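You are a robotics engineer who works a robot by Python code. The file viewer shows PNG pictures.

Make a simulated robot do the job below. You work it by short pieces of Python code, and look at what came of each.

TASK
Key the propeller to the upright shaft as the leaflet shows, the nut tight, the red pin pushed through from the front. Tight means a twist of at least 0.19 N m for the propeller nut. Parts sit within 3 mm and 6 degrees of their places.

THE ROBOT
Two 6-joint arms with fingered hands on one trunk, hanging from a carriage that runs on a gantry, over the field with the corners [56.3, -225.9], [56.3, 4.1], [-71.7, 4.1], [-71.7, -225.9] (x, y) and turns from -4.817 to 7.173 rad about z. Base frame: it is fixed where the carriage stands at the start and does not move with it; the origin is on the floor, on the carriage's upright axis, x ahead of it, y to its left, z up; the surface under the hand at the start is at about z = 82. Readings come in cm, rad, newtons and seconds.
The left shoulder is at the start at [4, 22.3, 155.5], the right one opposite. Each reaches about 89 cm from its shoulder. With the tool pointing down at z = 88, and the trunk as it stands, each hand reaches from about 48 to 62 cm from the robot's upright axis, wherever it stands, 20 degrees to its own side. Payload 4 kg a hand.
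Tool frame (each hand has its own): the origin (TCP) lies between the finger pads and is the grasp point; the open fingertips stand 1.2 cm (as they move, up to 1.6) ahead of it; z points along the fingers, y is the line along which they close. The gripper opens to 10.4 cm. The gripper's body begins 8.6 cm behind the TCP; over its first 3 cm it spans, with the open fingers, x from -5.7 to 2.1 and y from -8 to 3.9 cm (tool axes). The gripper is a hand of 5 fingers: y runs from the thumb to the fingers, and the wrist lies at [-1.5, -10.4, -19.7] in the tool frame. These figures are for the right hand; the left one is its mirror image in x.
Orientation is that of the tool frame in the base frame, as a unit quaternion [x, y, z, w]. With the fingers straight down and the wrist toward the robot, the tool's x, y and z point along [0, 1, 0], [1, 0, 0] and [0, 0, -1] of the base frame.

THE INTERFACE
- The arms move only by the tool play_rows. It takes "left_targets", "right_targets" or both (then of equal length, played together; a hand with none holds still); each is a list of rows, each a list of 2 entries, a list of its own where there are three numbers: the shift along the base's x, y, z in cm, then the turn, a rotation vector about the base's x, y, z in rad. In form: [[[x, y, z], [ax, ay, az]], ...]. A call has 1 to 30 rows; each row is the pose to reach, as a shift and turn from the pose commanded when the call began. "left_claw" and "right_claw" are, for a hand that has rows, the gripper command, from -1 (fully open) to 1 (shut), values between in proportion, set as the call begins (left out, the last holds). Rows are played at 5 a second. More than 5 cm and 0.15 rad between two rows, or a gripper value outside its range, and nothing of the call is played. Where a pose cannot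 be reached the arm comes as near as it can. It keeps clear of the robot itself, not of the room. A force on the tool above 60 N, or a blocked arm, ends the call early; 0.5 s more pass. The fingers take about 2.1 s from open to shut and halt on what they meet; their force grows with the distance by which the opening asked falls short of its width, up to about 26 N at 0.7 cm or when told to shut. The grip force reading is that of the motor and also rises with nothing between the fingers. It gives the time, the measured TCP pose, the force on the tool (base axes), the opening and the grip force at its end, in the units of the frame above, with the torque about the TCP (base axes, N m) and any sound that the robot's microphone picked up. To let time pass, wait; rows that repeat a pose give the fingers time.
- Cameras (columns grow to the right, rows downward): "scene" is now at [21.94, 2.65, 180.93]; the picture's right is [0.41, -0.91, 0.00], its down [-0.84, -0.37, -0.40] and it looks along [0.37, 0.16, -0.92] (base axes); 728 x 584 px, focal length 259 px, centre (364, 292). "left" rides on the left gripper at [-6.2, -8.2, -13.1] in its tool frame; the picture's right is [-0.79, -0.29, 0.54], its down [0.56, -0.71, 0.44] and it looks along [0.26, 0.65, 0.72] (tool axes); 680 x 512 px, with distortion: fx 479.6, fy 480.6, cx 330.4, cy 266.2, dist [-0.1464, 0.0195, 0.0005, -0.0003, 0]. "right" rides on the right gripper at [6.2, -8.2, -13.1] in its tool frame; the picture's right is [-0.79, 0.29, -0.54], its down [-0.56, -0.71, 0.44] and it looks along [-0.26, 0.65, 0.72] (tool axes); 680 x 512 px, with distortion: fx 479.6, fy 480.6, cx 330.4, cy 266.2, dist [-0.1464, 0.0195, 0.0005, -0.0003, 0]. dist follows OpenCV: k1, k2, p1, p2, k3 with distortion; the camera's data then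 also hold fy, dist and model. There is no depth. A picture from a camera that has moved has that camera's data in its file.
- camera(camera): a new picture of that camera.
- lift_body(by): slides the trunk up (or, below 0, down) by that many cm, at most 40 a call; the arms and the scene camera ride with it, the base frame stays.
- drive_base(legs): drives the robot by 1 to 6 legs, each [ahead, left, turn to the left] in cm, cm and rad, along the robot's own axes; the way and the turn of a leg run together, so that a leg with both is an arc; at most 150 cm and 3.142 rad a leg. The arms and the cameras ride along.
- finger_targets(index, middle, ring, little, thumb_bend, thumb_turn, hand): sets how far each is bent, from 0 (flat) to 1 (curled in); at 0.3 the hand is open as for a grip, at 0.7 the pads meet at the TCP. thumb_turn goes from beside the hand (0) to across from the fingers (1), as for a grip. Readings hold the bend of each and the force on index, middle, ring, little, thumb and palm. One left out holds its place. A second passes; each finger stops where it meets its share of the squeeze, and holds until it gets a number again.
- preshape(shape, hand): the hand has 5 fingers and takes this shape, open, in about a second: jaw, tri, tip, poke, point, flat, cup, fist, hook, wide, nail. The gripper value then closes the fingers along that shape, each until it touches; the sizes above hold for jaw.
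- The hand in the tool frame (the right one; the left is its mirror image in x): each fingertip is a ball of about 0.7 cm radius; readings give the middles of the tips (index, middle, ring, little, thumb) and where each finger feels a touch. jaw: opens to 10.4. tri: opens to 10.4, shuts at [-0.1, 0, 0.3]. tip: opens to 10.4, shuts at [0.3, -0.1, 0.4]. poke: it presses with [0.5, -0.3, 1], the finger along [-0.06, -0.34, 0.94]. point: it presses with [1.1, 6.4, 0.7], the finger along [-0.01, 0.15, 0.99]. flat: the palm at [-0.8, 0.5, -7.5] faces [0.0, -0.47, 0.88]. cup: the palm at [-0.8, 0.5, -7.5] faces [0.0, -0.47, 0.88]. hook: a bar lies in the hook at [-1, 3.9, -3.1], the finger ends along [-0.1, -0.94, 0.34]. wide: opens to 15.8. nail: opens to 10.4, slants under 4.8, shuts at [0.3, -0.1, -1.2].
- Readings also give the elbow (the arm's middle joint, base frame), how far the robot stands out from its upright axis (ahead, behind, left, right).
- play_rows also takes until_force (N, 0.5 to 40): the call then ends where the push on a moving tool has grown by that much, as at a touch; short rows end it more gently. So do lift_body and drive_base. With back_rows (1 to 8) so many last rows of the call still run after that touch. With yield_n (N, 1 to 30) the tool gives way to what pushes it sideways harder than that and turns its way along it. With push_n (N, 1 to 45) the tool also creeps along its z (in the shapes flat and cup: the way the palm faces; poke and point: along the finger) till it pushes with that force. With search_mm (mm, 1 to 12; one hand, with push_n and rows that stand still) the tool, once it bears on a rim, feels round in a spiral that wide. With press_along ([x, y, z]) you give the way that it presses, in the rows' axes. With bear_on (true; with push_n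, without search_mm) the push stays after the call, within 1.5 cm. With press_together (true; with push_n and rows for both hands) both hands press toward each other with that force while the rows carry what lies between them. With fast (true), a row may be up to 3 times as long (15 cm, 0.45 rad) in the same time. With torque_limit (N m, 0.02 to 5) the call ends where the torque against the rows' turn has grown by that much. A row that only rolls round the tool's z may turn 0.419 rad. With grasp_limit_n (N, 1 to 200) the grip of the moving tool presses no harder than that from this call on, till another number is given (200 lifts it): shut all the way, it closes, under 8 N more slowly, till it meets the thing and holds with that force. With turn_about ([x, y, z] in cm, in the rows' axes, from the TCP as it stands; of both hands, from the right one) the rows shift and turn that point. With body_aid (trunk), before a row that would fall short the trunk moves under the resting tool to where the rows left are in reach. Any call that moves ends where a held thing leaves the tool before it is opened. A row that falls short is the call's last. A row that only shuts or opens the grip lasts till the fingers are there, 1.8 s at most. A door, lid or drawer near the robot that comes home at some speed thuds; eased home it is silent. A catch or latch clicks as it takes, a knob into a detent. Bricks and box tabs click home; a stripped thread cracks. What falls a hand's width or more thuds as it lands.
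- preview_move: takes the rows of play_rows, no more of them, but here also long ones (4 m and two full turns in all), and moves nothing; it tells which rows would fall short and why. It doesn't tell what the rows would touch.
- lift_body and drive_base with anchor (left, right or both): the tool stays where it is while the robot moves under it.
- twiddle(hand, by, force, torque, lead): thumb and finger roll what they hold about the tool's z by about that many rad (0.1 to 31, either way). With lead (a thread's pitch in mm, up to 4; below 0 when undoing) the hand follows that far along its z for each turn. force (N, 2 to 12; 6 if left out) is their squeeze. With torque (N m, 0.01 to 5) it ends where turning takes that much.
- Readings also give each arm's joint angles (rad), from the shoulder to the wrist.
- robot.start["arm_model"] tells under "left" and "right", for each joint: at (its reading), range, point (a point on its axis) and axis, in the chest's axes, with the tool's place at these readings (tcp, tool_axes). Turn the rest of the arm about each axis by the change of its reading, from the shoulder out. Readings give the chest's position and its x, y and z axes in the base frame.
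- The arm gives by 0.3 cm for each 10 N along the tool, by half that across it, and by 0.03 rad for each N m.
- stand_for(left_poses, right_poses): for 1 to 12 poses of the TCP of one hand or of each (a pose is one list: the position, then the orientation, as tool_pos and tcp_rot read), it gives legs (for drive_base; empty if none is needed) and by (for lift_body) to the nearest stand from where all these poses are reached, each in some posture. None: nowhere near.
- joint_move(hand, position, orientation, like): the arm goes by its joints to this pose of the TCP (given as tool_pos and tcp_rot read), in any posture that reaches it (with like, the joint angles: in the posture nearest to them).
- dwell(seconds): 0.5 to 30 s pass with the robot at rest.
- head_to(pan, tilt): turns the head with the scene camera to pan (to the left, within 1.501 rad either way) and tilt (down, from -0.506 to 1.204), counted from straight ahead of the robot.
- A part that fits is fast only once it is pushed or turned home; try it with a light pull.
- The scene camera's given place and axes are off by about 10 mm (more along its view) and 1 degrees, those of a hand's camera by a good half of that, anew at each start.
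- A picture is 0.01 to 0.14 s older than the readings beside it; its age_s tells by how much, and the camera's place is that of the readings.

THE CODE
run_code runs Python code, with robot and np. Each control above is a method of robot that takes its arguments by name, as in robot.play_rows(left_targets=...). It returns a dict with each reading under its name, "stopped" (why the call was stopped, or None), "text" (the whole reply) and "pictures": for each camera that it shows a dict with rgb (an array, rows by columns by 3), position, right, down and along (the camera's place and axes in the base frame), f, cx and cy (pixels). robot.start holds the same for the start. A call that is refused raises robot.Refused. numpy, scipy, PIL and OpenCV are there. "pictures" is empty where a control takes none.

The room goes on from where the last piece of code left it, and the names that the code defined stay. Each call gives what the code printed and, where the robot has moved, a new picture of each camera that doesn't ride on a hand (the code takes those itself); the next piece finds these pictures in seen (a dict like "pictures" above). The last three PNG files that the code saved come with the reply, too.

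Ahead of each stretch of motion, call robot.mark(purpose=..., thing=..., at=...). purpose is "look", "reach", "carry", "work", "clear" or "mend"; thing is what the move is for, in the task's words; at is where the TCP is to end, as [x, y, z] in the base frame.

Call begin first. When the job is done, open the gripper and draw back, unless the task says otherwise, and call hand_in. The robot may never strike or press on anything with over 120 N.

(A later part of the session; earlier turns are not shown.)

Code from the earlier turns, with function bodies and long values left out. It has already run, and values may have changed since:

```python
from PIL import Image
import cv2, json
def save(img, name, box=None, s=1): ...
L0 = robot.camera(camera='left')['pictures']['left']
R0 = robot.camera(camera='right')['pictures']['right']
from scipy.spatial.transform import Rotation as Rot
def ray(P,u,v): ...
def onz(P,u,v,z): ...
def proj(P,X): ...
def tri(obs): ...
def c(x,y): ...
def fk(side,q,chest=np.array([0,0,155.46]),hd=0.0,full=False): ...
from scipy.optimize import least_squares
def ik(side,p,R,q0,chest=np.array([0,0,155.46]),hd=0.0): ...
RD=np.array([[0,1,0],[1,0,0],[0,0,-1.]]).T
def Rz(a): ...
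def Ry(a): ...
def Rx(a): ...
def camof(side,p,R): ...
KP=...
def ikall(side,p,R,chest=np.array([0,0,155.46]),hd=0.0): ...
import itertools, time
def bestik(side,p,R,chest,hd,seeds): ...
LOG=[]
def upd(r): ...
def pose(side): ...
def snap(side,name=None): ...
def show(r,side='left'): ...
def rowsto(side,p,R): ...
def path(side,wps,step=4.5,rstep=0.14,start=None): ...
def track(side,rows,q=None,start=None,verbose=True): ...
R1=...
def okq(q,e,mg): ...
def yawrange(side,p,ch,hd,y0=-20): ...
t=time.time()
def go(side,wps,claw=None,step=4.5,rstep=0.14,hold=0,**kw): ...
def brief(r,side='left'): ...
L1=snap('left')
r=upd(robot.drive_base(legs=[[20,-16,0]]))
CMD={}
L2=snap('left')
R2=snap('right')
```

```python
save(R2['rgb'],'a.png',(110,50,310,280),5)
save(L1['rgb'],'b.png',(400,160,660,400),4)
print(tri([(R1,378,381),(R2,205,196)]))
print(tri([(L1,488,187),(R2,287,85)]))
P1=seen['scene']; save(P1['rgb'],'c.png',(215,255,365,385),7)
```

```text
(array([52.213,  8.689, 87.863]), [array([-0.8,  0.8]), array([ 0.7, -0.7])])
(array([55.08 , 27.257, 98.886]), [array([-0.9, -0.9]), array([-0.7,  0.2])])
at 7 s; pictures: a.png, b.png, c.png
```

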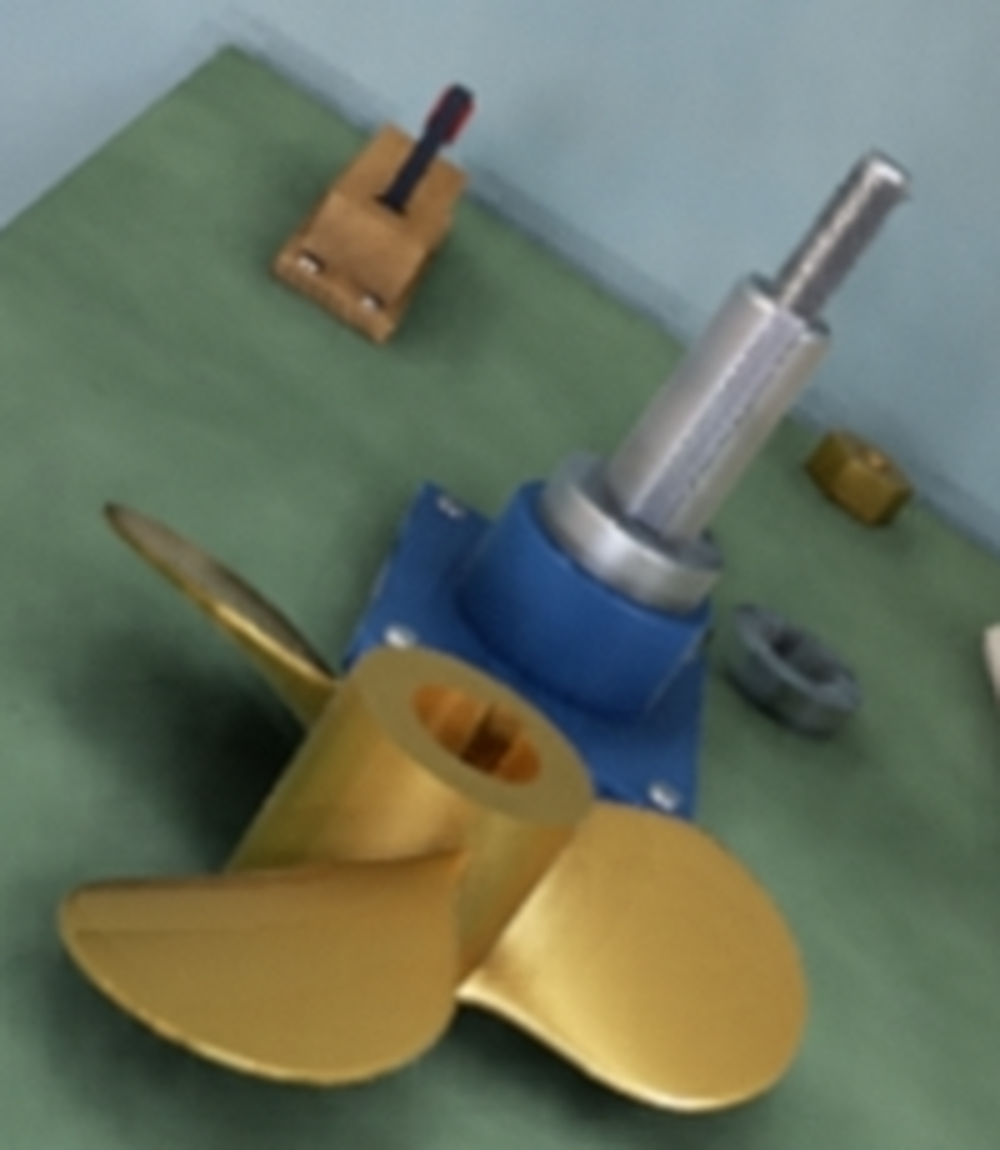

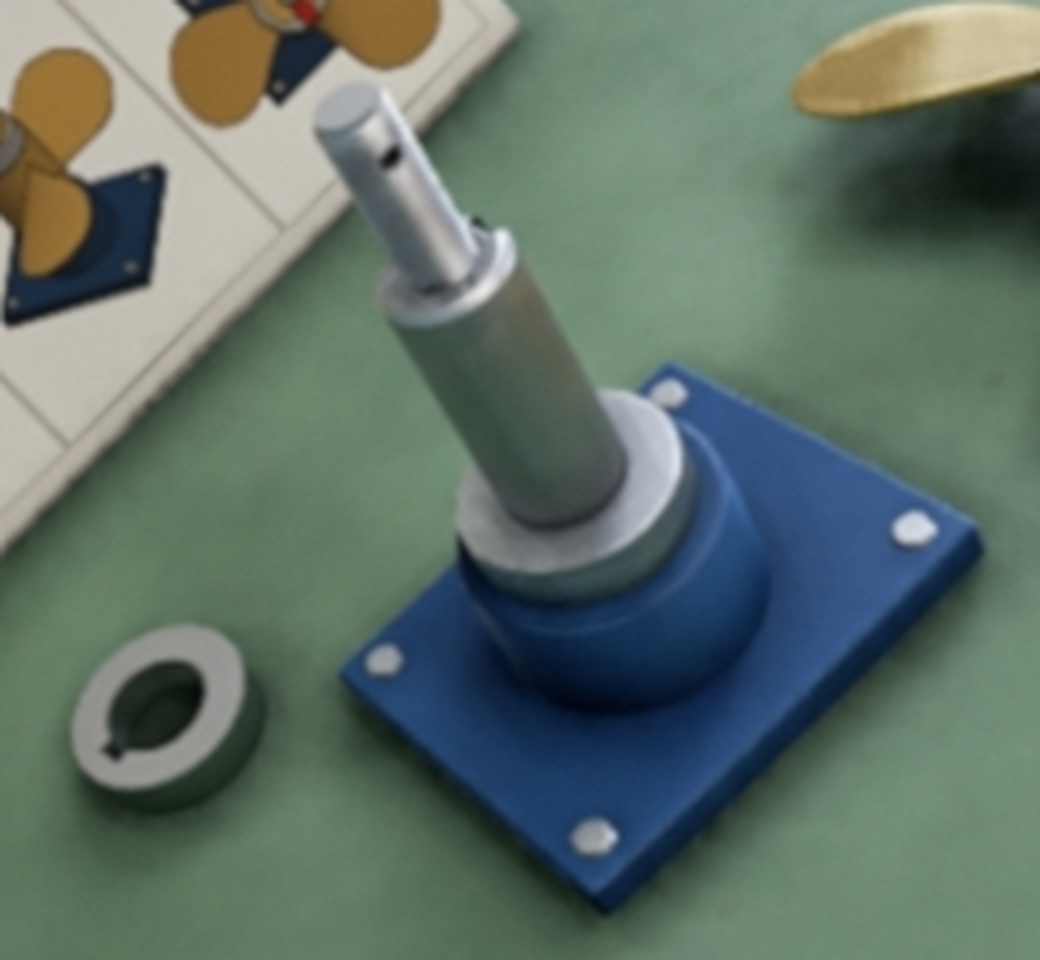

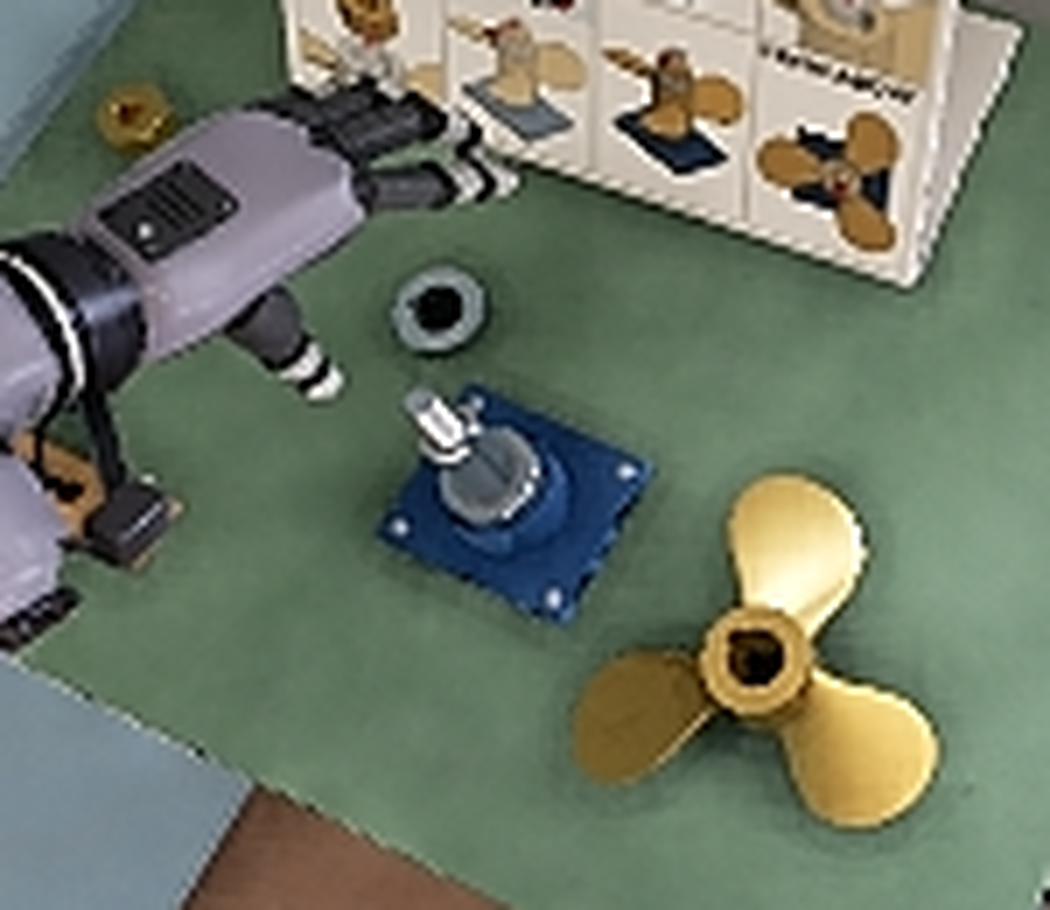

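```python
KP.update(sht=(55.1,27.3,98.9),shb=(55.1,27.3,87.7),hub=(52.2,8.7,87.9))
for p,yaw,pit in [((55,21,107),-40,4),((55,20,106),-50,0),((53,14,102),-75,0),((52.2,9,96),-105,0)]:
    P=camof('left',p,Rz(yaw)@Ry(-pit)@RD)
    print(p,yaw,P['position'],{k:tuple(proj(P,KP[k])[0].astype(int).tolist()) for k in('sht','shb','hub','collar','lBR')})
def chk(side,wps,step=4.5,rstep=0.14,verbose=True):
    start=CMD.get(side) or pose(side)
    rows=path(side,wps,step,rstep,start)
    if verbose: track(side,rows,start=start)
    if len(rows)>30: rows=path(side,wps,10,0.4,start)
    print(len(rows),robot.preview_move(**{side+'_targets':rows})['text'].split('\n')[0])
W=[((55,20,106),Rz(-50)@RD),((52.2,9,96),Rz(-105)@RD),((52.2,8.7,87),Rz(-105)@RD),((52.2,8.7,97),Rz(-95)@RD),((53,14,106),Rz(-50)@RD),((55.1,27.3,106),Rz(85)@RD),((55.1,27.3,93),Rz(85)@RD)]
chk('left',W)
```

```text
(55, 21, 107) -40 [ 44.048  22.096 119.496] {'sht': (364, 551), 'shb': (455, 559), 'hub': (601, 304), 'collar': (327, 604), 'lBR': (354, 297)}
(55, 20, 106) -50 [ 44.98   22.296 119.1  ] {'sht': (365, 574), 'shb': (455, 562), 'hub': (554, 284), 'collar': (331, 633), 'lBR': (308, 315)}
(53, 14, 102) -75 [ 44.889  20.316 115.1  ] {'sht': (353, 791), 'shb': (468, 701), 'hub': (456, 345), 'collar': (365, 834), 'lBR': (220, 466)}
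(52.2, 9, 96) -105 [ 48.334  18.525 109.1  ] {'sht': (111953, 309590), 'shb': (740, 967), 'hub': (416, 409), 'collar': (5003, 13439), 'lBR': (194, 701)}
    [ 57.4  24.9 109.1] [-0.66  0.97  0.    2.02  0.71 -0.31  0.06] 0.0 0.49
    [ 56.8  23.7 108.3] [-0.61  0.98  0.    2.04  0.93 -0.44 -0.21] 0.0 0.47
    [ 56.2  22.5 107.6] [-0.54  0.95  0.    2.04  1.07 -0.6  -0.41] 0.0 0.47
    [ 55.6  21.2 106.8] [-0.46  0.88  0.    2.03  1.12 -0.78 -0.56] 0.0 0.48
    [ 55.  20. 106.] [-0.38  0.8   0.    2.02  1.12 -0.98 -0.69] 0.0 0.49
    [ 54.6  18.4 104.6] [-0.33  0.71  0.    1.98  1.14 -1.11 -0.86] 0.0 0.53
    [ 54.2  16.9 103.1] [-0.27  0.63  0.    1.93  1.14 -1.23 -1.03] 0.0 0.58
    [ 53.8  15.3 101.7] [-0.22  0.54  0.    1.89  1.12 -1.35 -1.18] 0.0 0.63
    [ 53.4  13.7 100.3] [-0.18  0.45  0.    1.84  1.07 -1.46 -1.32] 0.0 0.55
    [53.  12.1 98.9] [-0.13  0.37  0.    1.78  1.01 -1.57 -1.46] 0.0 0.44
    [52.6 10.6 97.4] [-0.09  0.29  0.    1.72  0.93 -1.66 -1.61] 0.0 0.35
    [52.2  9.  96. ] [-0.05  0.21  0.    1.65  0.84 -1.74 -1.75] 0.0 0.27
    [52.2  8.9 93. ] [-0.03  0.18  0.    1.53  0.81 -1.67 -1.83] 0.0 0.33
    [52.2  8.8 90. ] [ 0.    0.16  0.    1.39  0.78 -1.6  -1.91] 0.0 0.4
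    [52.2  8.7 87. ] [ 0.05  0.15  0.    1.23  0.76 -1.53 -1.99] 0.0 0.48
    [52.2  8.7 90.3] [-0.02  0.17  0.    1.43  0.8  -1.58 -1.85] 0.0 0.43
    [52.2  8.7 93.7] [-0.07  0.2   0.    1.59  0.84 -1.62 -1.71] 0.0 0.39
    [52.2  8.7 97. ] [-0.12  0.24  0.    1.74  0.88 -1.64 -1.58] 0.0 0.37
    [52.3  9.6 98.5] [-0.16  0.3   0.    1.82  0.93 -1.56 -1.43] 0.0 0.45
    [ 52.5  10.5 100. ] [-0.21  0.36  0.    1.89  0.97 -1.48 -1.29] 0.0 0.53
    [ 52.6  11.4 101.5] [-0.26  0.42  0.    1.96  0.98 -1.38 -1.13] 0.0 0.55
    [ 52.7  12.2 103. ] [-0.31  0.47  0.    2.03  0.98 -1.29 -0.98] 0.0 0.48
    [ 52.9  13.1 104.5] [-0.36  0.53  0.    2.09  0.95 -1.2  -0.81] 0.0 0.42
    [ 53.  14. 106.] [-0.41  0.58  0.    2.15  0.9  -1.12 -0.64] 0.0 0.37
    [ 53.1  14.8 106. ] [-0.44  0.58  0.    2.16  0.81 -1.05 -0.49] 0.0 0.35
    [ 53.2  15.6 106. ] [-0.47  0.56  0.    2.17  0.7  -1.   -0.35] 0.0 0.35
    [ 53.4  16.3 106. ] [-0.49  0.54  0.    2.17  0.59 -0.97 -0.2 ] 0.0 0.34
    [ 53.5  17.1 106. ] [-0.5   0.5   0.    2.17  0.47 -0.96 -0.05] 0.0 0.34
    [ 53.6  17.9 106. ] [-0.51  0.46  0.    2.16  0.35 -0.96  0.09] 0.0 0.35
    [ 53.7  18.7 106. ] [-0.5   0.42  0.    2.15  0.23 -0.98  0.23] 0.0 0.36
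    [ 53.9  19.5 106. ] [-0.49  0.38  0.    2.14  0.12 -1.    0.36] 0.0 0.37
    [ 54.   20.3 106. ] [-0.48  0.34  0.    2.13  0.02 -1.04  0.49] 0.0 0.39
    [ 54.1  21.  106. ] [-0.46  0.31  0.    2.11 -0.08 -1.08  0.61] 0.0 0.41
    [ 54.2  21.8 106. ] [-0.43  0.27  0.    2.08 -0.16 -1.13  0.73] 0.0 0.43
    [ 54.4  22.6 106. ] [-0.4   0.25  0.    2.06 -0.24 -1.19  0.84] 0.0 0.45
    [ 54.5  23.4 106. ] [-0.37  0.22  0.    2.03 -0.31 -1.25  0.95] 0.0 0.48
    [ 54.6  24.2 106. ] [-0.33  0.21  0.    2.   -0.36 -1.32  1.06] 0.0 0.52
    [ 54.7  25.  106. ] [-0.29  0.19  0.    1.96 -0.4  -1.4   1.17] 0.0 0.55
    [ 54.9  25.7 106. ] [-0.25  0.19  0.    1.92 -0.43 -1.48  1.27] 0.0 0.53
    [ 55.   26.5 106. ] [-0.2   0.19  0.    1.88 -0.45 -1.55  1.37] 0.0 0.45
    [ 55.1  27.3 106. ] [-0.16  0.19  0.    1.84 -0.45 -1.63  1.48] 0.0 0.37
    [ 55.1  27.3 101.7] [-0.16  0.17  0.    1.7  -0.48 -1.51  1.54] 0.0 0.5
    [55.1 27.3 97.3] [-0.15  0.15  0.    1.55 -0.51 -1.38  1.6 ] 0.0 0.55
    [55.1 27.3 93. ] [-0.11  0.13  0.    1.37 -0.54 -1.26  1.67] 0.0 0.53
17 every row is in reach
at 7 s; pictures: scene
```

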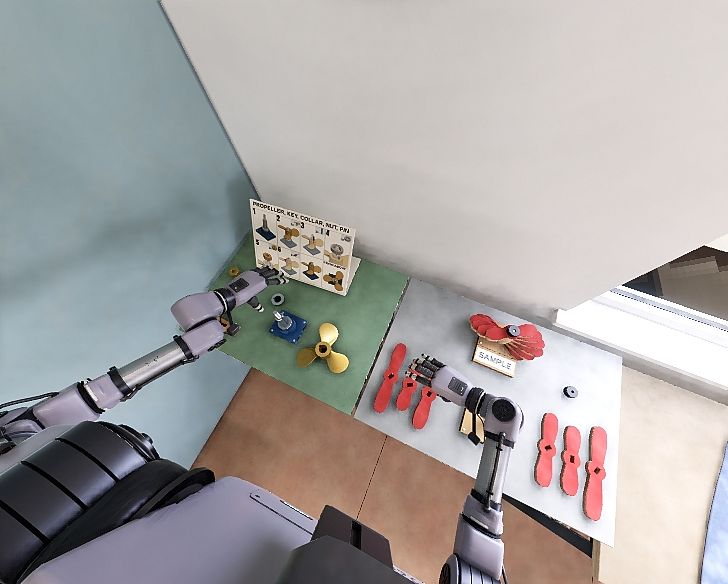

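```python
robot.mark(purpose='reach',thing='propeller',at=[52.2,9,95])
r=go('left',[((54.5,18.5,105),Rz(-50)@RD)]); brief(r)
L3=snap('left')
r=upd(robot.preshape(shape='tri',hand='left')); 
r=go('left',[((52.2,9,95),Rz(-105)@RD)]); brief(r); print(r['left_fingertips'])
L4=snap('left'); R3=snap('right')
```

```text
stopped: None | t 8.0 pos [ 54.45  18.56 105.07] ypr [-50.5  -0.2   0.2] F [-0.3, 0.2, -0.3] T [-0.01, 0.0, 0.01] w 10.4 g 0.0 ff [0.0, 0.0, 0.1, 0.1, 0.0, 0.0] q [-0.382, 0.721, 0.0, 2.026, 1.059, -1.014, -0.705]
    left joints allow a turn about the tool's z of : [1.222, -2.967]
stopped: None | t 10.9 pos [52.09  8.95 95.06] ypr [-105.4    0.1   -0. ] F [1.1, -0.8, 0.2] T [0.05, 0.02, 0.0] w 10.38 g 0.0 ff [0.0, 0.0, 0.0, 0.0, 0.0, 0.1] q [-0.044, 0.195, 0.0, 1.606, 0.822, -1.721, -1.787]
    left joints allow a turn about the tool's z of : [0.524, -2.094]
[[-1.18, 5.75, 0.35], [1.03, 5.89, 0.38], [2.62, -0.64, -5.46], [4.21, -1.01, -6.2], [0.06, -6.0, 0.17]]
at 11 s; pictures: scene, left6.png, left7.png, right8.png
```

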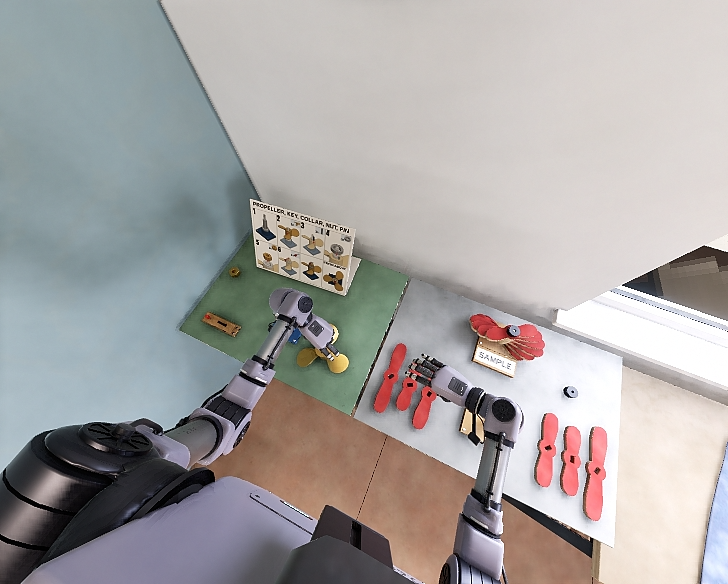

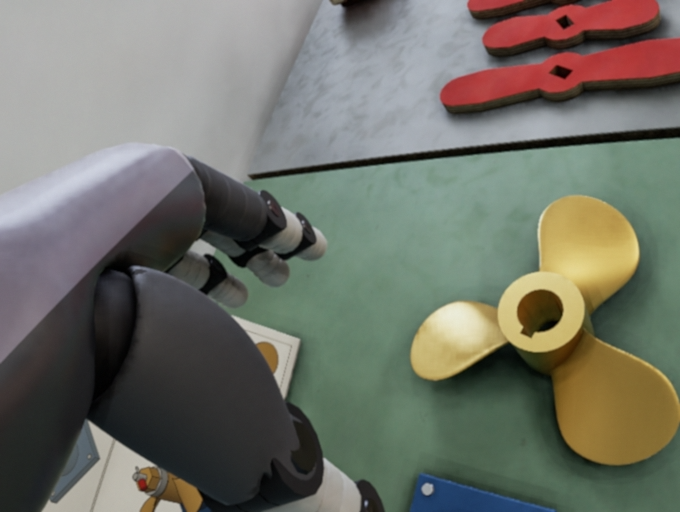

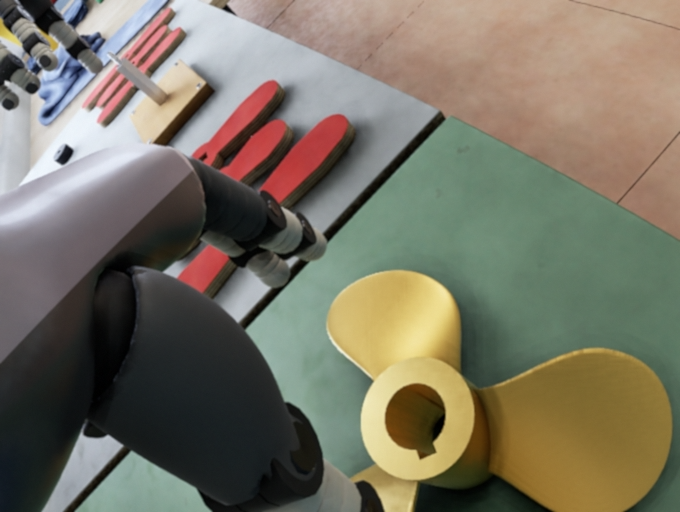

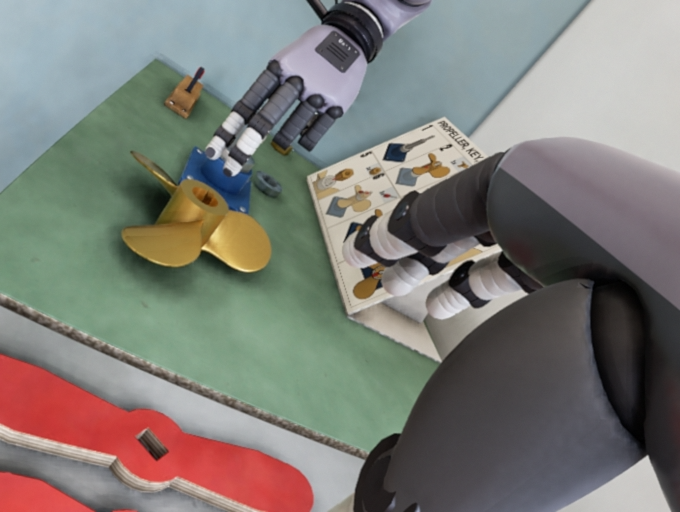

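```python
BL=tri([(L0,228,160),(L1,305,390),(R2,308,176)]); BR=tri([(R0,193,225),(L1,529,166),(L2,546,318),(R2,347,315)]); TR=tri([(L1,373,11),(L2,331,96)])
print(BL,BR,TR)
o=BL[0]; ex=BR[0]-o; Wd=np.linalg.norm(ex); ex/=Wd; ey=TR[0]-BR[0]; ey-=ex*(ey@ex); Hd=np.linalg.norm(ey); ey/=Hd; print(Wd,Hd,ex,ey)
def rectify(P,o,ex,ey,W,H,res):
    xs=np.arange(0,W,res); ys=np.arange(0,H,res)[::-1]
    X,Y=np.meshgrid(xs,ys); pts=o+X.reshape(-1,1)*ex+Y.reshape(-1,1)*ey
    uv=proj(P,pts); 
    d=pts-P['position']; bad=(d@P['along'])/np.linalg.norm(d,axis=1)<0.6; uv[bad]=-10
    uv=uv.reshape(len(ys),len(xs),2).astype(np.float32)
    return cv2.remap(np.ascontiguousarray(P['rgb']).astype(np.uint8),uv[...,0],uv[...,1],cv2.INTER_CUBIC),uv
RECT={n:rectify(P,o,ex,ey,Wd,Hd,0.06) for n,P in dict(L0=L0,L1=L1,L2=L2,L3=L3,R0=R0,R2=R2).items()}
im=np.vstack([np.hstack([RECT[a][0],RECT[b][0]]) for a,b in(('L0','L1'),('L2','L3'),('R0','R2'))]); save(im,'a.png')
```

```text
(array([73.217, 54.367, 82.22 ]), [array([ 0.8, -0.3]), array([-1.,  0.]), array([-0.3,  0. ])]) (array([76.554, 12.26 , 81.618]), [array([ 1.9, -5.3]), array([-0. ,  0.6]), array([ 1.4, -1.7]), array([-3., -0.])]) (array([ 90.336,  13.613, 108.222]), [array([-1.1, -0.6]), array([1.6, 0.9])])
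42.24377380683808 29.985646991182982 [ 0.079 -0.997 -0.014] [0.461 0.024 0.887]
at 11 s; pictures: a.png
```

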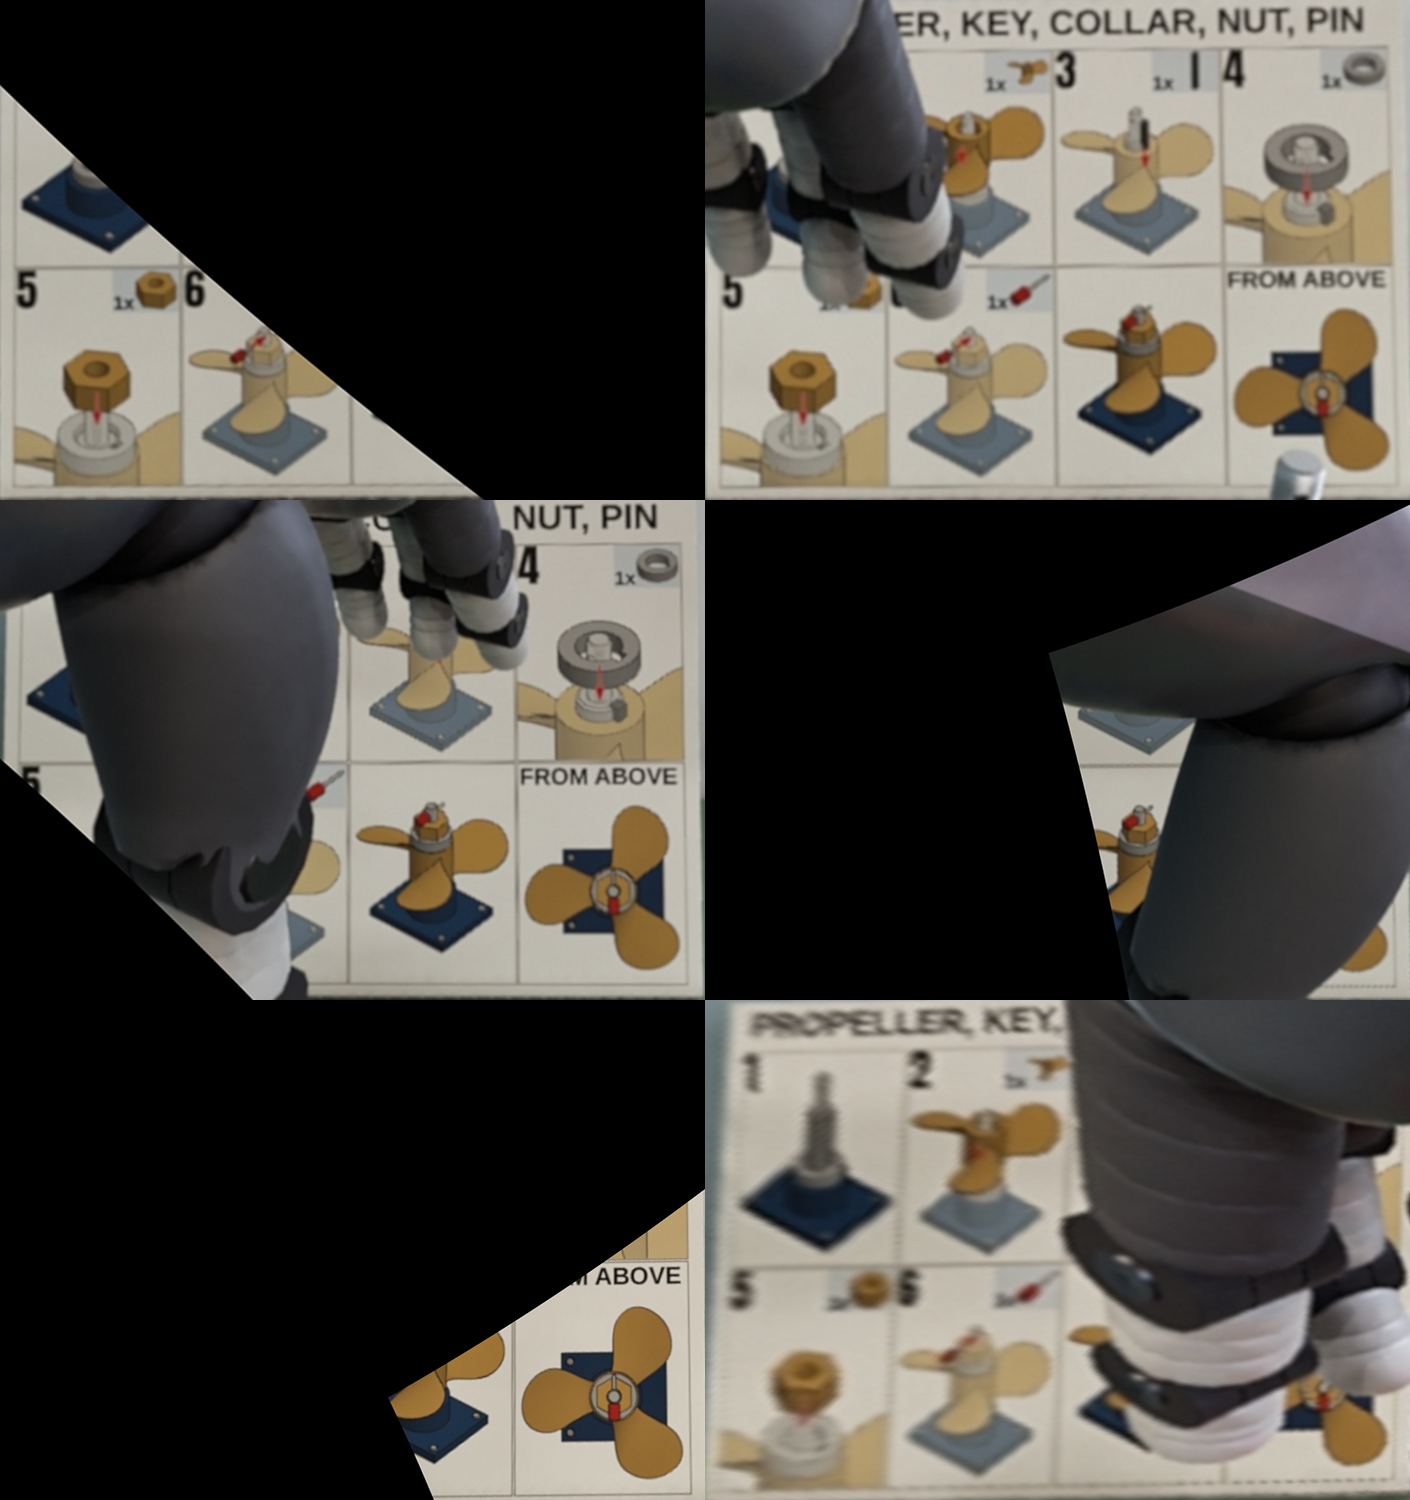

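```python
from scipy import ndimage as ndi
HANDPOLY={'left':np.array([(0,185),(100,135),(185,140),(335,225),(335,265),(290,295),(250,310),(300,395),(330,450),(390,480),(390,512),(0,512)]),}
HANDPOLY['right']=np.array([(680,170),(560,130),(500,140),(335,235),(335,270),(385,300),(430,325),(440,365),(350,450),(320,512),(680,512)])
def gray(a): return cv2.cvtColor(np.ascontiguousarray(a).astype(np.uint8),cv2.COLOR_RGB2GRAY).astype(np.float32)
PIC=dict(L0=L0,L1=L1,L2=L2,L3=L3,R0=R0,R2=R2)
VAL={}
for n,P in PIC.items():
    m=np.full((512,680),255,np.uint8); cv2.fillPoly(m,[HANDPOLY[P['side']].astype(np.int32)],0); m[:3]=0;m[-3:]=0;m[:,:3]=0;m[:,-3:]=0
    if n=='L1': cv2.circle(m,(490,195),22,0,-1)
    uv=RECT[n][1]; VAL[n]=cv2.remap(m,uv[...,0],uv[...,1],cv2.INTER_NEAREST)>0
TR_={}  # name -> list of (picid,u,v,sigma)
def bil(uv,x,y): return [float(ndi.map_coordinates(uv[...,k],[[y],[x]],order=1)[0]) for k in(0,1)]
h=22;srch=26;cnt=0
for ref in('L2','L1','L0'):
    g=cv2.GaussianBlur(gray(RECT[ref][0]),(0,0),1.2)
    mk=ndi.binary_erosion(VAL[ref],iterations=h+2,structure=np.ones((3,3))).astype(np.uint8)*255
    pts=cv2.goodFeaturesToTrack(g,22,0.05,38,mask=mk,blockSize=15)
    for x,y in pts[:,0].astype(int):
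        T=g[y-h:y+h+1,x-h:x+h+1]; obs=[(PIC[ref]['id'],*bil(RECT[ref][1],x,y),0.4)]
        for n in PIC:
            if n==ref: continue
            g2=np.pad(cv2.GaussianBlur(gray(RECT[n][0]),(0,0),1.2),srch+h); 
            cc=cv2.matchTemplate(g2[y:y+2*(srch+h)+1,x:x+2*(srch+h)+1],T,cv2.TM_CCOEFF_NORMED)
            j,i=np.unravel_index(cc.argmax(),cc.shape)
            if cc[j,i]<0.85 or min(i,j)==0 or max(i,j)==2*srch: continue
            dx=(cc[j,i-1]-cc[j,i+1])/(2*(cc[j,i-1]-2*cc[j,i]+cc[j,i+1])); dy=(cc[j-1,i]-cc[j+1,i])/(2*(cc[j-1,i]-2*cc[j,i]+cc[j+1,i]))
            xx,yy=x+i-srch+dx,y+j-srch+dy
            sub=VAL[n][max(0,int(yy)-h+5):int(yy)+h-5,max(0,int(xx)-h+5):int(xx)+h-5]
            if sub.size==0 or not sub.all(): continue
            obs.append((PIC[n]['id'],*bil(RECT[n][1],xx,yy),0.4))
        if len(obs)>=2: TR_[f'leaf{cnt}']=obs; cnt+=1
from collections import Counter
print(cnt,Counter(o[0] for t in TR_.values() for o in t))
def blob(P,u,v,r=7):
    a=P['rgb'][...,0].astype(float); x0,y0=int(round(u)),int(round(v))
    w=a[y0-r:y0+r+1,x0-r:x0+r+1]; bg=np.percentile(w,30); mx=w.max(); m=np.clip((w-bg)/(0.6*(mx-bg)),0,1); m[m<0.3]=0
    lab,_=ndi.label(m>0); j,i=np.unravel_index((ndi.gaussian_filter(w,1)*np.exp(-(np.mgrid[-r:r+1,-r:r+1]**2).sum(0)/40)).argmax(),w.shape); m*=lab==lab[j,i]
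    cy,cx=ndi.center_of_mass(m); return x0-r+cx,y0-r+cy
B={'boltFL':[(L0,468,143),(L1,548,369),(R1,318,275),(R2,200,151)],'boltFR':[(L0,574,68),(L1,628,292),(R1,325,323),(R2,190,177)],'boltBL':[(L0,425,95),(L1,496,325)],'boltBR':[(L0,518,28),(L1,567,258),(R1,376,350),(R2,242,209),(L3,427,489)]}
for k,v in B.items():
    TR_[k]=[(P['id'],*blob(P,u,w,8 if P['side']=='left' else 4),0.5) for P,u,w in v]
    print(k,tri([(LOG[i],u,w) for i,u,w,s in TR_[k]]))
def crop(P,u,v,r=40,s=8,name='a.png',pts=None,lines=None,ry=None):
    ry=ry or r
    x0,y0=int(u-r),int(v-ry)
    M=np.array([[s,0,(0.5-x0)*s-0.5],[0,s,(0.5-y0)*s-0.5]],float)
    im=cv2.warpAffine(np.ascontiguousarray(P['rgb']).astype(np.uint8),M,(2*r*s,2*ry*s),flags=cv2.INTER_CUBIC)
    f=lambda p:(M@np.r_[p,1])
    tk=10 if r<=70 else 20
    for x in range((x0//tk+1)*tk,x0+2*r,tk):
        X=int(f([x,0])[0]); cv2.line(im,(X,0),(X,8),(255,0,255),1); cv2.putText(im,str(x),(X-12,20),0,0.38,(255,0,255),1)
    for y in range((y0//tk+1)*tk,y0+2*ry,tk):
        Y=int(f([0,y])[1]); cv2.line(im,(0,Y),(8,Y),(255,0,255),1); cv2.putText(im,str(y),(10,Y+4),0,0.38,(255,0,255),1)
    for p in (pts if pts is not None else []):
        q=f(p); 
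        if np.abs(q).max()<1e5: cv2.circle(im,(int(round(q[0]*16)),int(round(q[1]*16))),24,(255,0,0),-1,cv2.LINE_AA,4)
    for ln in (lines or []):
        q=np.array([f(p) for p in ln]); cv2.polylines(im,[np.round(q*16).astype(np.int32)],False,(255,0,0),1,cv2.LINE_AA,4)
    if name: Image.fromarray(im).save(name)
    return im
im=np.hstack([crop(L3,541,312,60,6,None),crop(L4,417,418,72,5,None)]); save(im,'a.png')
```

```text
53 Counter({3: 44, 4: 34, 0: 19, 5: 19, 1: 12})
boltFL (array([51.168, 32.375, 82.767]), [array([-0.4, -1.4]), array([-0.3, -1. ]), array([-2.1, -1.3]), array([0.7, 1.2])])
boltFR (array([51.317, 22.116, 82.446]), [array([-0.3, -0.7]), array([-0.1, -1.3]), array([-2.6, -0.9]), array([1.3, 0.8])])
boltBL (array([59.167, 32.344, 82.791]), [array([-0.1,  0.1]), array([ 0.1, -0.1])])
boltBR (array([59.479, 22.231, 82.441]), [array([-1.9,  0.6]), array([ 0.9, -2.6]), array([-4. , -0.9]), array([1.5, 0.4]), array([-1.3, -1.3])])
at 11 s; pictures: a.png
```

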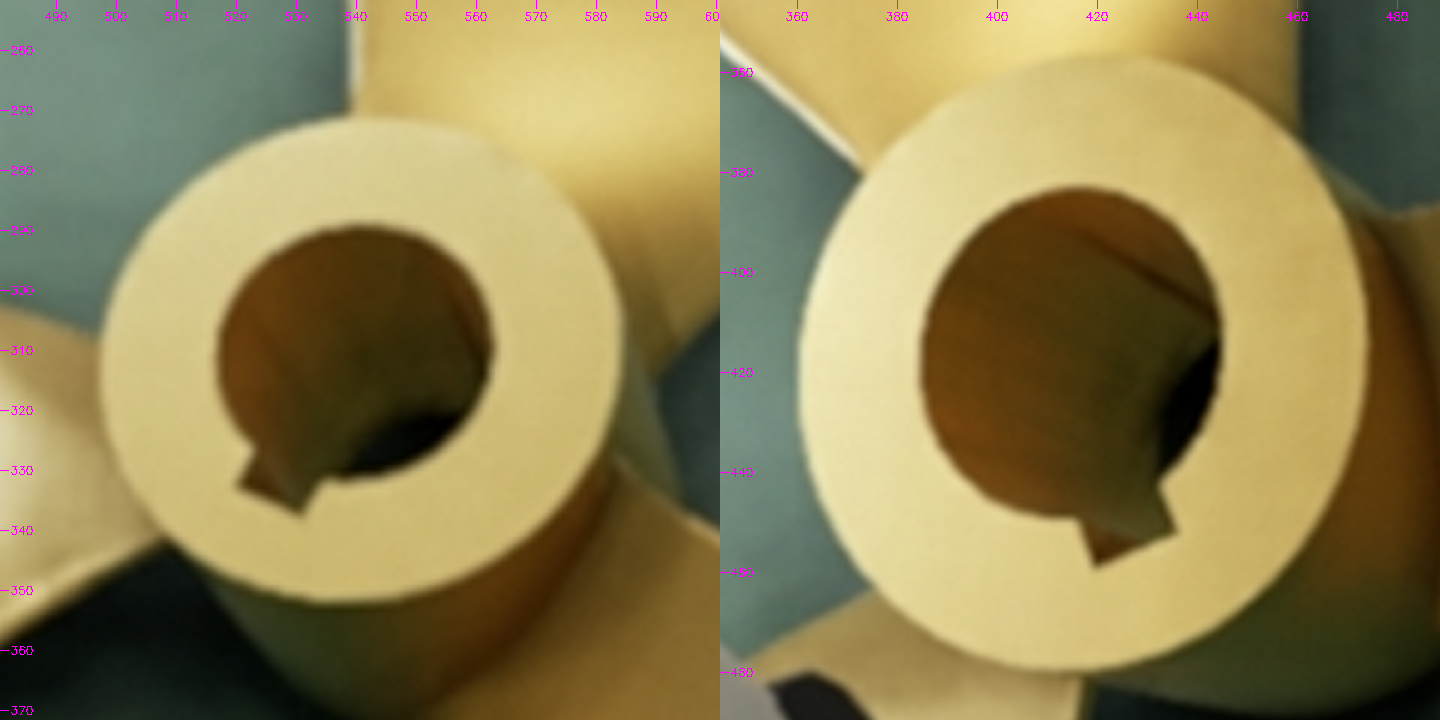

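```python
from scipy.sparse import lil_matrix
TR_['kw_o1']=[(L3['id'],520.1,332.9,0.5),(L4['id'],419.8,459.4,0.5)]
TR_['kw_o2']=[(L3['id'],531.1,337.6,0.5),(L4['id'],436.4,452.0,0.5)]
TR_['kw_i1']=[(L3['id'],523.2,326.4,0.5),(L4['id'],416.2,449.4,0.5)]
TR_['kw_i2']=[(L3['id'],534.2,331.4,0.5),(L4['id'],432.6,442.4,0.5)]
CAL={'left':np.zeros(6),'right':np.zeros(6)}; DP={}
def corr(P,cal=None,dp=None):
    """picture with corrected camera pose; cal in camera axes: shift(cm), rot(rad)"""
    cal=CAL[P['side']] if cal is None else cal
    if dp is None: dp=DP.get(P['id'],np.zeros(6))
    M=np.array([P['right'],P['down'],P['along']]).T
    Q=dict(P); Q['position']=P['position']+M@cal[:3]+dp[:3]
    M2=Rot.from_rotvec(dp[3:]).as_matrix()@M@Rot.from_rotvec(cal[3:]).as_matrix()
    Q['right'],Q['down'],Q['along']=M2.T
    return Q
def norm_uv(P,uv):
    K=np.array([[P['f'],0,P['cx']],[0,P['fy'],P['cy']],[0,0,1]])
    return cv2.undistortPointsIter(np.array(uv,float).reshape(-1,1,2),K,np.array(P['dist'],float),None,None,(3,50,1e-9))[:,0]
def circ(cn,r,a=None,n=72):
    a=np.linspace(0,2*np.pi,n+1) if a is None else np.radians(a)
    return np.array(cn)+r*np.stack([np.cos(a),np.sin(a),0*a],1)
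def edges(P,pts,tang,w=3,minc=6,pol=0):
    """strongest colour edge along the normal of projected curve points"""
    uv=proj(P,pts); t=proj(P,pts+0.01*tang)-uv; t/=np.linalg.norm(t,axis=1)[:,None]; nn=np.stack([t[:,1],-t[:,0]],1)
    s=np.arange(-w-1,w+1.01,0.2); out=[]; img=P['rgb'].astype(float)
    for p,n_,t_ in zip(uv,nn,t):
        if not(4<p[0]<676 and 4<p[1]<508): continue
        prof=np.mean([[ndi.map_coordinates(img[...,k],[p[1]+s*n_[1]+o*t_[1],p[0]+s*n_[0]+o*t_[0]],order=1) for k in range(3)] for o in(-0.8,0,0.8)],0)
        g=np.linalg.norm(ndi.gaussian_filter1d(prof,3,axis=1,order=1),axis=0)*5
        gi=g[5:-5]; i=gi.argmax()
        if i==0 or i==len(gi)-1 or gi[i]<minc: continue
        out.append(p+s[i+5]*n_)
    return np.array(out)
def cedges(P,cn,r,angs,w=3,minc=6):
    a=np.radians(np.array(angs,float)); return edges(P,circ(cn,r,angs),np.stack([-np.sin(a),np.cos(a),0*a],1),w,minc)
def cres(Q,xy,cn,r):
    d=Q['along']+xy[:,:1]*Q['right']+xy[:,1:]*Q['down']; X=Q['position']+d*((cn[2]-Q['position'][2])/d[:,2])[:,None]
    v=X-cn; a=np.arctan2(v[:,1],v[:,0]); e=np.stack([np.cos(a),np.sin(a),0*a],1); tt=np.stack([-np.sin(a),np.cos(a),0*a],1)
    def pn(Y): Y=Y-Q['position']; z=Y@Q['along']; return np.stack([Y@Q['right']/z,Y@Q['down']/z],1)
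    p=pn(cn+r*e); t=pn(cn+r*e+0.01*tt)-p; t/=np.linalg.norm(t,axis=1)[:,None]
    return 480*((xy-p)[:,0]*t[:,1]-(xy-p)[:,1]*t[:,0])
def fitc(Q,uv,z,c0,r0):
    xy=norm_uv(Q,uv); f=least_squares(lambda x:cres(Q,xy,np.array([x[0],x[1],z]),x[2]),[c0[0],c0[1],r0],loss='soft_l1',f_scale=0.4)
    return f.x,np.std(f.fun)
CIRC={}   # name -> dict(c,radii[],obs=[(picid,ri,uv)])
obs=[]
for P,uv0 in((L3,(540.5,311)),(L4,(415,416)),(R1,(378,381)),(R2,(205,196))):
    cn=onz(P,*uv0,87.9)
    for ri,(r0,angs) in enumerate(((1.12,np.arange(110,410,10)),(2.2,np.arange(0,360,10)))):
        cc,rr=cn.copy(),r0
        for w in(4,2):
            uv=cedges(P,cc,rr,angs,w); x,sd=fitc(P,uv,87.9,cc,rr); cc=np.array([x[0],x[1],87.9]); rr=x[2]
        print(P['id'],ri,x,round(sd,2),len(uv)); obs.append((P['id'],ri,uv))
CIRC['hub']=dict(c=np.array([52.2,8.7,87.9]),r=[1.12,2.2],obs=obs)
PT={}
def BA(extra=None):
    ids=sorted({o[0] for t in TR_.values() for o in t}|{o[0] for c_ in CIRC.values() for o in c_['obs']})
    names=list(TR_); 
    for n in names:
        if n not in PT: PT[n]=tri([(corr(LOG[i]),u,v) for i,u,v,s in TR_[n]])[0]
    x0=np.r_[CAL['left'],CAL['right'],np.concatenate([DP.get(i,np.zeros(6)) for i in ids]),np.concatenate([PT[n] for n in names]),np.concatenate([np.r_[c_['c'],c_['r']] for c_ in CIRC.values()])]
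    oP=12+6*len(ids); oC=oP+3*len(names)
    byp={i:[(k,u,v,s) for k,n in enumerate(names) for (j,u,v,s) in TR_[n] if j==i] for i in ids}; byp={i:np.array(v) for i,v in byp.items() if v}
    cxy={(n,k):norm_uv(LOG[o[0]],o[2]) for n,c_ in CIRC.items() for k,o in enumerate(c_['obs'])}
    def f(x):
        cal={'left':x[:6],'right':x[6:12]}
        Q={i:corr(LOG[i],cal[LOG[i]['side']],x[12+6*k:18+6*k]) for k,i in enumerate(ids)}
        X=x[oP:oC].reshape(-1,3); out=[x[:12]/np.tile([.35]*3+[.006]*3,2), x[12:oP]/np.tile([.04]*3+[.0012]*3,len(ids))]
        rob=lambda e: np.sign(e)*np.sqrt(2*4*(np.sqrt(1+e*e/4)-1))
        for i,a in byp.items(): out.append(rob(((proj(Q[i],X[a[:,0].astype(int)])-a[:,1:3])/a[:,3:]).ravel()))
        o_=oC
        for n,c_ in CIRC.items():
            for k,(i,ri,uv) in enumerate(c_['obs']): out.append(rob(cres(Q[i],cxy[n,k],x[o_:o_+3],x[o_+3+ri])/0.6))
            o_+=3+len(c_['r'])
        if extra: out.append(extra(cal,Q,dict(zip(names,X))))
        return np.concatenate(out)
    s=least_squares(f,x0,x_scale='jac',max_nfev=25); x=s.x
    sd=np.sqrt(np.diag(np.linalg.pinv(s.jac.T@s.jac)))
    CAL['left'],CAL['right']=x[:6],x[6:12]
    for k,i in enumerate(ids): DP[i]=x[12+6*k:18+6*k]
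    for k,n in enumerate(names): PT[n]=x[oP+3*k:oP+3*k+3]
    print('rms',np.sqrt(np.mean(s.fun**2)))
    for sdn,sl in(('left',slice(0,6)),('right',slice(6,12))): print(sdn,x[sl][:3],np.degrees(x[sl][3:]),'sd',sd[sl][:3],np.degrees(sd[sl][3:]))
    o_=oC
    for n,c_ in CIRC.items():
        c_['c']=x[o_:o_+3]; c_['r']=list(x[o_+3:o_+3+len(c_['r'])]); print(n,c_['c'],np.array(c_['r']),'sd',sd[o_:o_+3]); o_+=3+len(c_['r'])
    for k,n in enumerate(names):
        if not n.startswith('leaf'): print(n,PT[n],sd[oP+3*k:oP+3*k+3])
    print({i:(DP[i][:3].round(2).tolist(),np.degrees(DP[i][3:]).round(2).tolist()) for i in ids})
t=time.time(); BA(); print(time.time()-t)
```

```text
6 0 [52.053  9.608  1.478] 0.09 30
Traceback (most recent call last):
  File "code22", line 53, in <module>
    uv=cedges(P,cc,rr,angs,w); x,sd=fitc(P,uv,87.9,cc,rr); cc=np.array([x[0],x[1],87.9]); rr=x[2]
                                    ~~~~^^^^^^^^^^^^^^^^^
  File "code22", line 44, in fitc
    xy=norm_uv(Q,uv); f=least_squares(lambda x:cres(Q,xy,np.array([x[0],x[1],z]),x[2]),[c0[0],c0[1],r0],loss='soft_l1',f_scale=0.4)
  File "code22", line 19, in norm_uv
    return cv2.undistortPointsIter(np.array(uv,float).reshape(-1,1,2),K,np.array(P['dist'],float),None,None,(3,50,1e-9))[:,0]
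           ~~~~~~~~~~~~~~~~~~~~~~~^^^^^^^^^^^^^^^^^^^^^^^^^^^^^^^^^^^^^^^^^^^^^^^^^^^^^^^^^^^^^^^^^^^^^^^^^^^^^^^^^^^^^^
cv2.error: OpenCV(4.12.0) /io/opencv/modules/calib3d/src/undistort.dispatch.cpp:347: error: (-215:Assertion failed) CV_IS_MAT(_src) && CV_IS_MAT(_dst) && (_src->rows == 1 || _src->cols == 1) && (_dst->rows == 1 || _dst->cols == 1) && _src->cols + _src->rows - 1 == _dst->rows + _dst->cols - 1 && (CV_MAT_TYPE(_src->type) == CV_32FC2 || CV_MAT_TYPE(_src->type) == CV_64FC2) && (CV_MAT_TYPE(_dst->type) == CV_32FC2 || CV_MAT_TYPE(_dst->type) == CV_64FC2) in function 'cvUndistortPointsInternal'
at 11 s; pictures: none, as the robot has not moved
```

```python
obs=[]
for P,uv0 in((L3,(540.5,311)),(L4,(415,416)),(R1,(378,381)),(R2,(205,196))):
    cn=onz(P,*uv0,87.9)
    for ri,(r0,angs) in enumerate(((1.45,np.arange(110,410,10)),(2.75,np.arange(0,360,10)))):
        cc,rr=cn.copy(),r0
        for w in(4,2):
            uv=cedges(P,cc,rr,angs,w)
            if len(uv)<6: break
            x,sd=fitc(P,uv,87.9,cc,rr); cc=np.array([x[0],x[1],87.9]); rr=x[2]
        print(P['id'],ri,x,round(sd,2),len(uv)); obs.append((P['id'],ri,uv))
ims=[crop(P,*uv0,75,4,None,pts=np.vstack([o[2].reshape(-1,2) for o in obs if o[0]==P['id']])) for P,uv0 in((L3,(540.5,311)),(L4,(415,416)),(R1,(378,381)),(R2,(205,196)))]
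save(np.vstack([np.hstack(ims[:2]),np.hstack(ims[2:])]),'a.png')
```

```text
6 0 [52.054  9.61   1.479] 0.09 30
6 1 [52.052  9.618  2.792] 0.2 35
7 0 [52.235  9.206  1.49 ] 0.12 30
7 1 [52.236  9.209  2.784] 0.19 36
2 0 [52.508  8.446  1.53 ] 0.1 30
2 1 [52.503  8.427  2.864] 0.3 26
5 0 [52.151  8.314  1.484] 0.12 30
5 1 [52.153  8.353  2.822] 0.29 34
at 11 s; pictures: a.png
```

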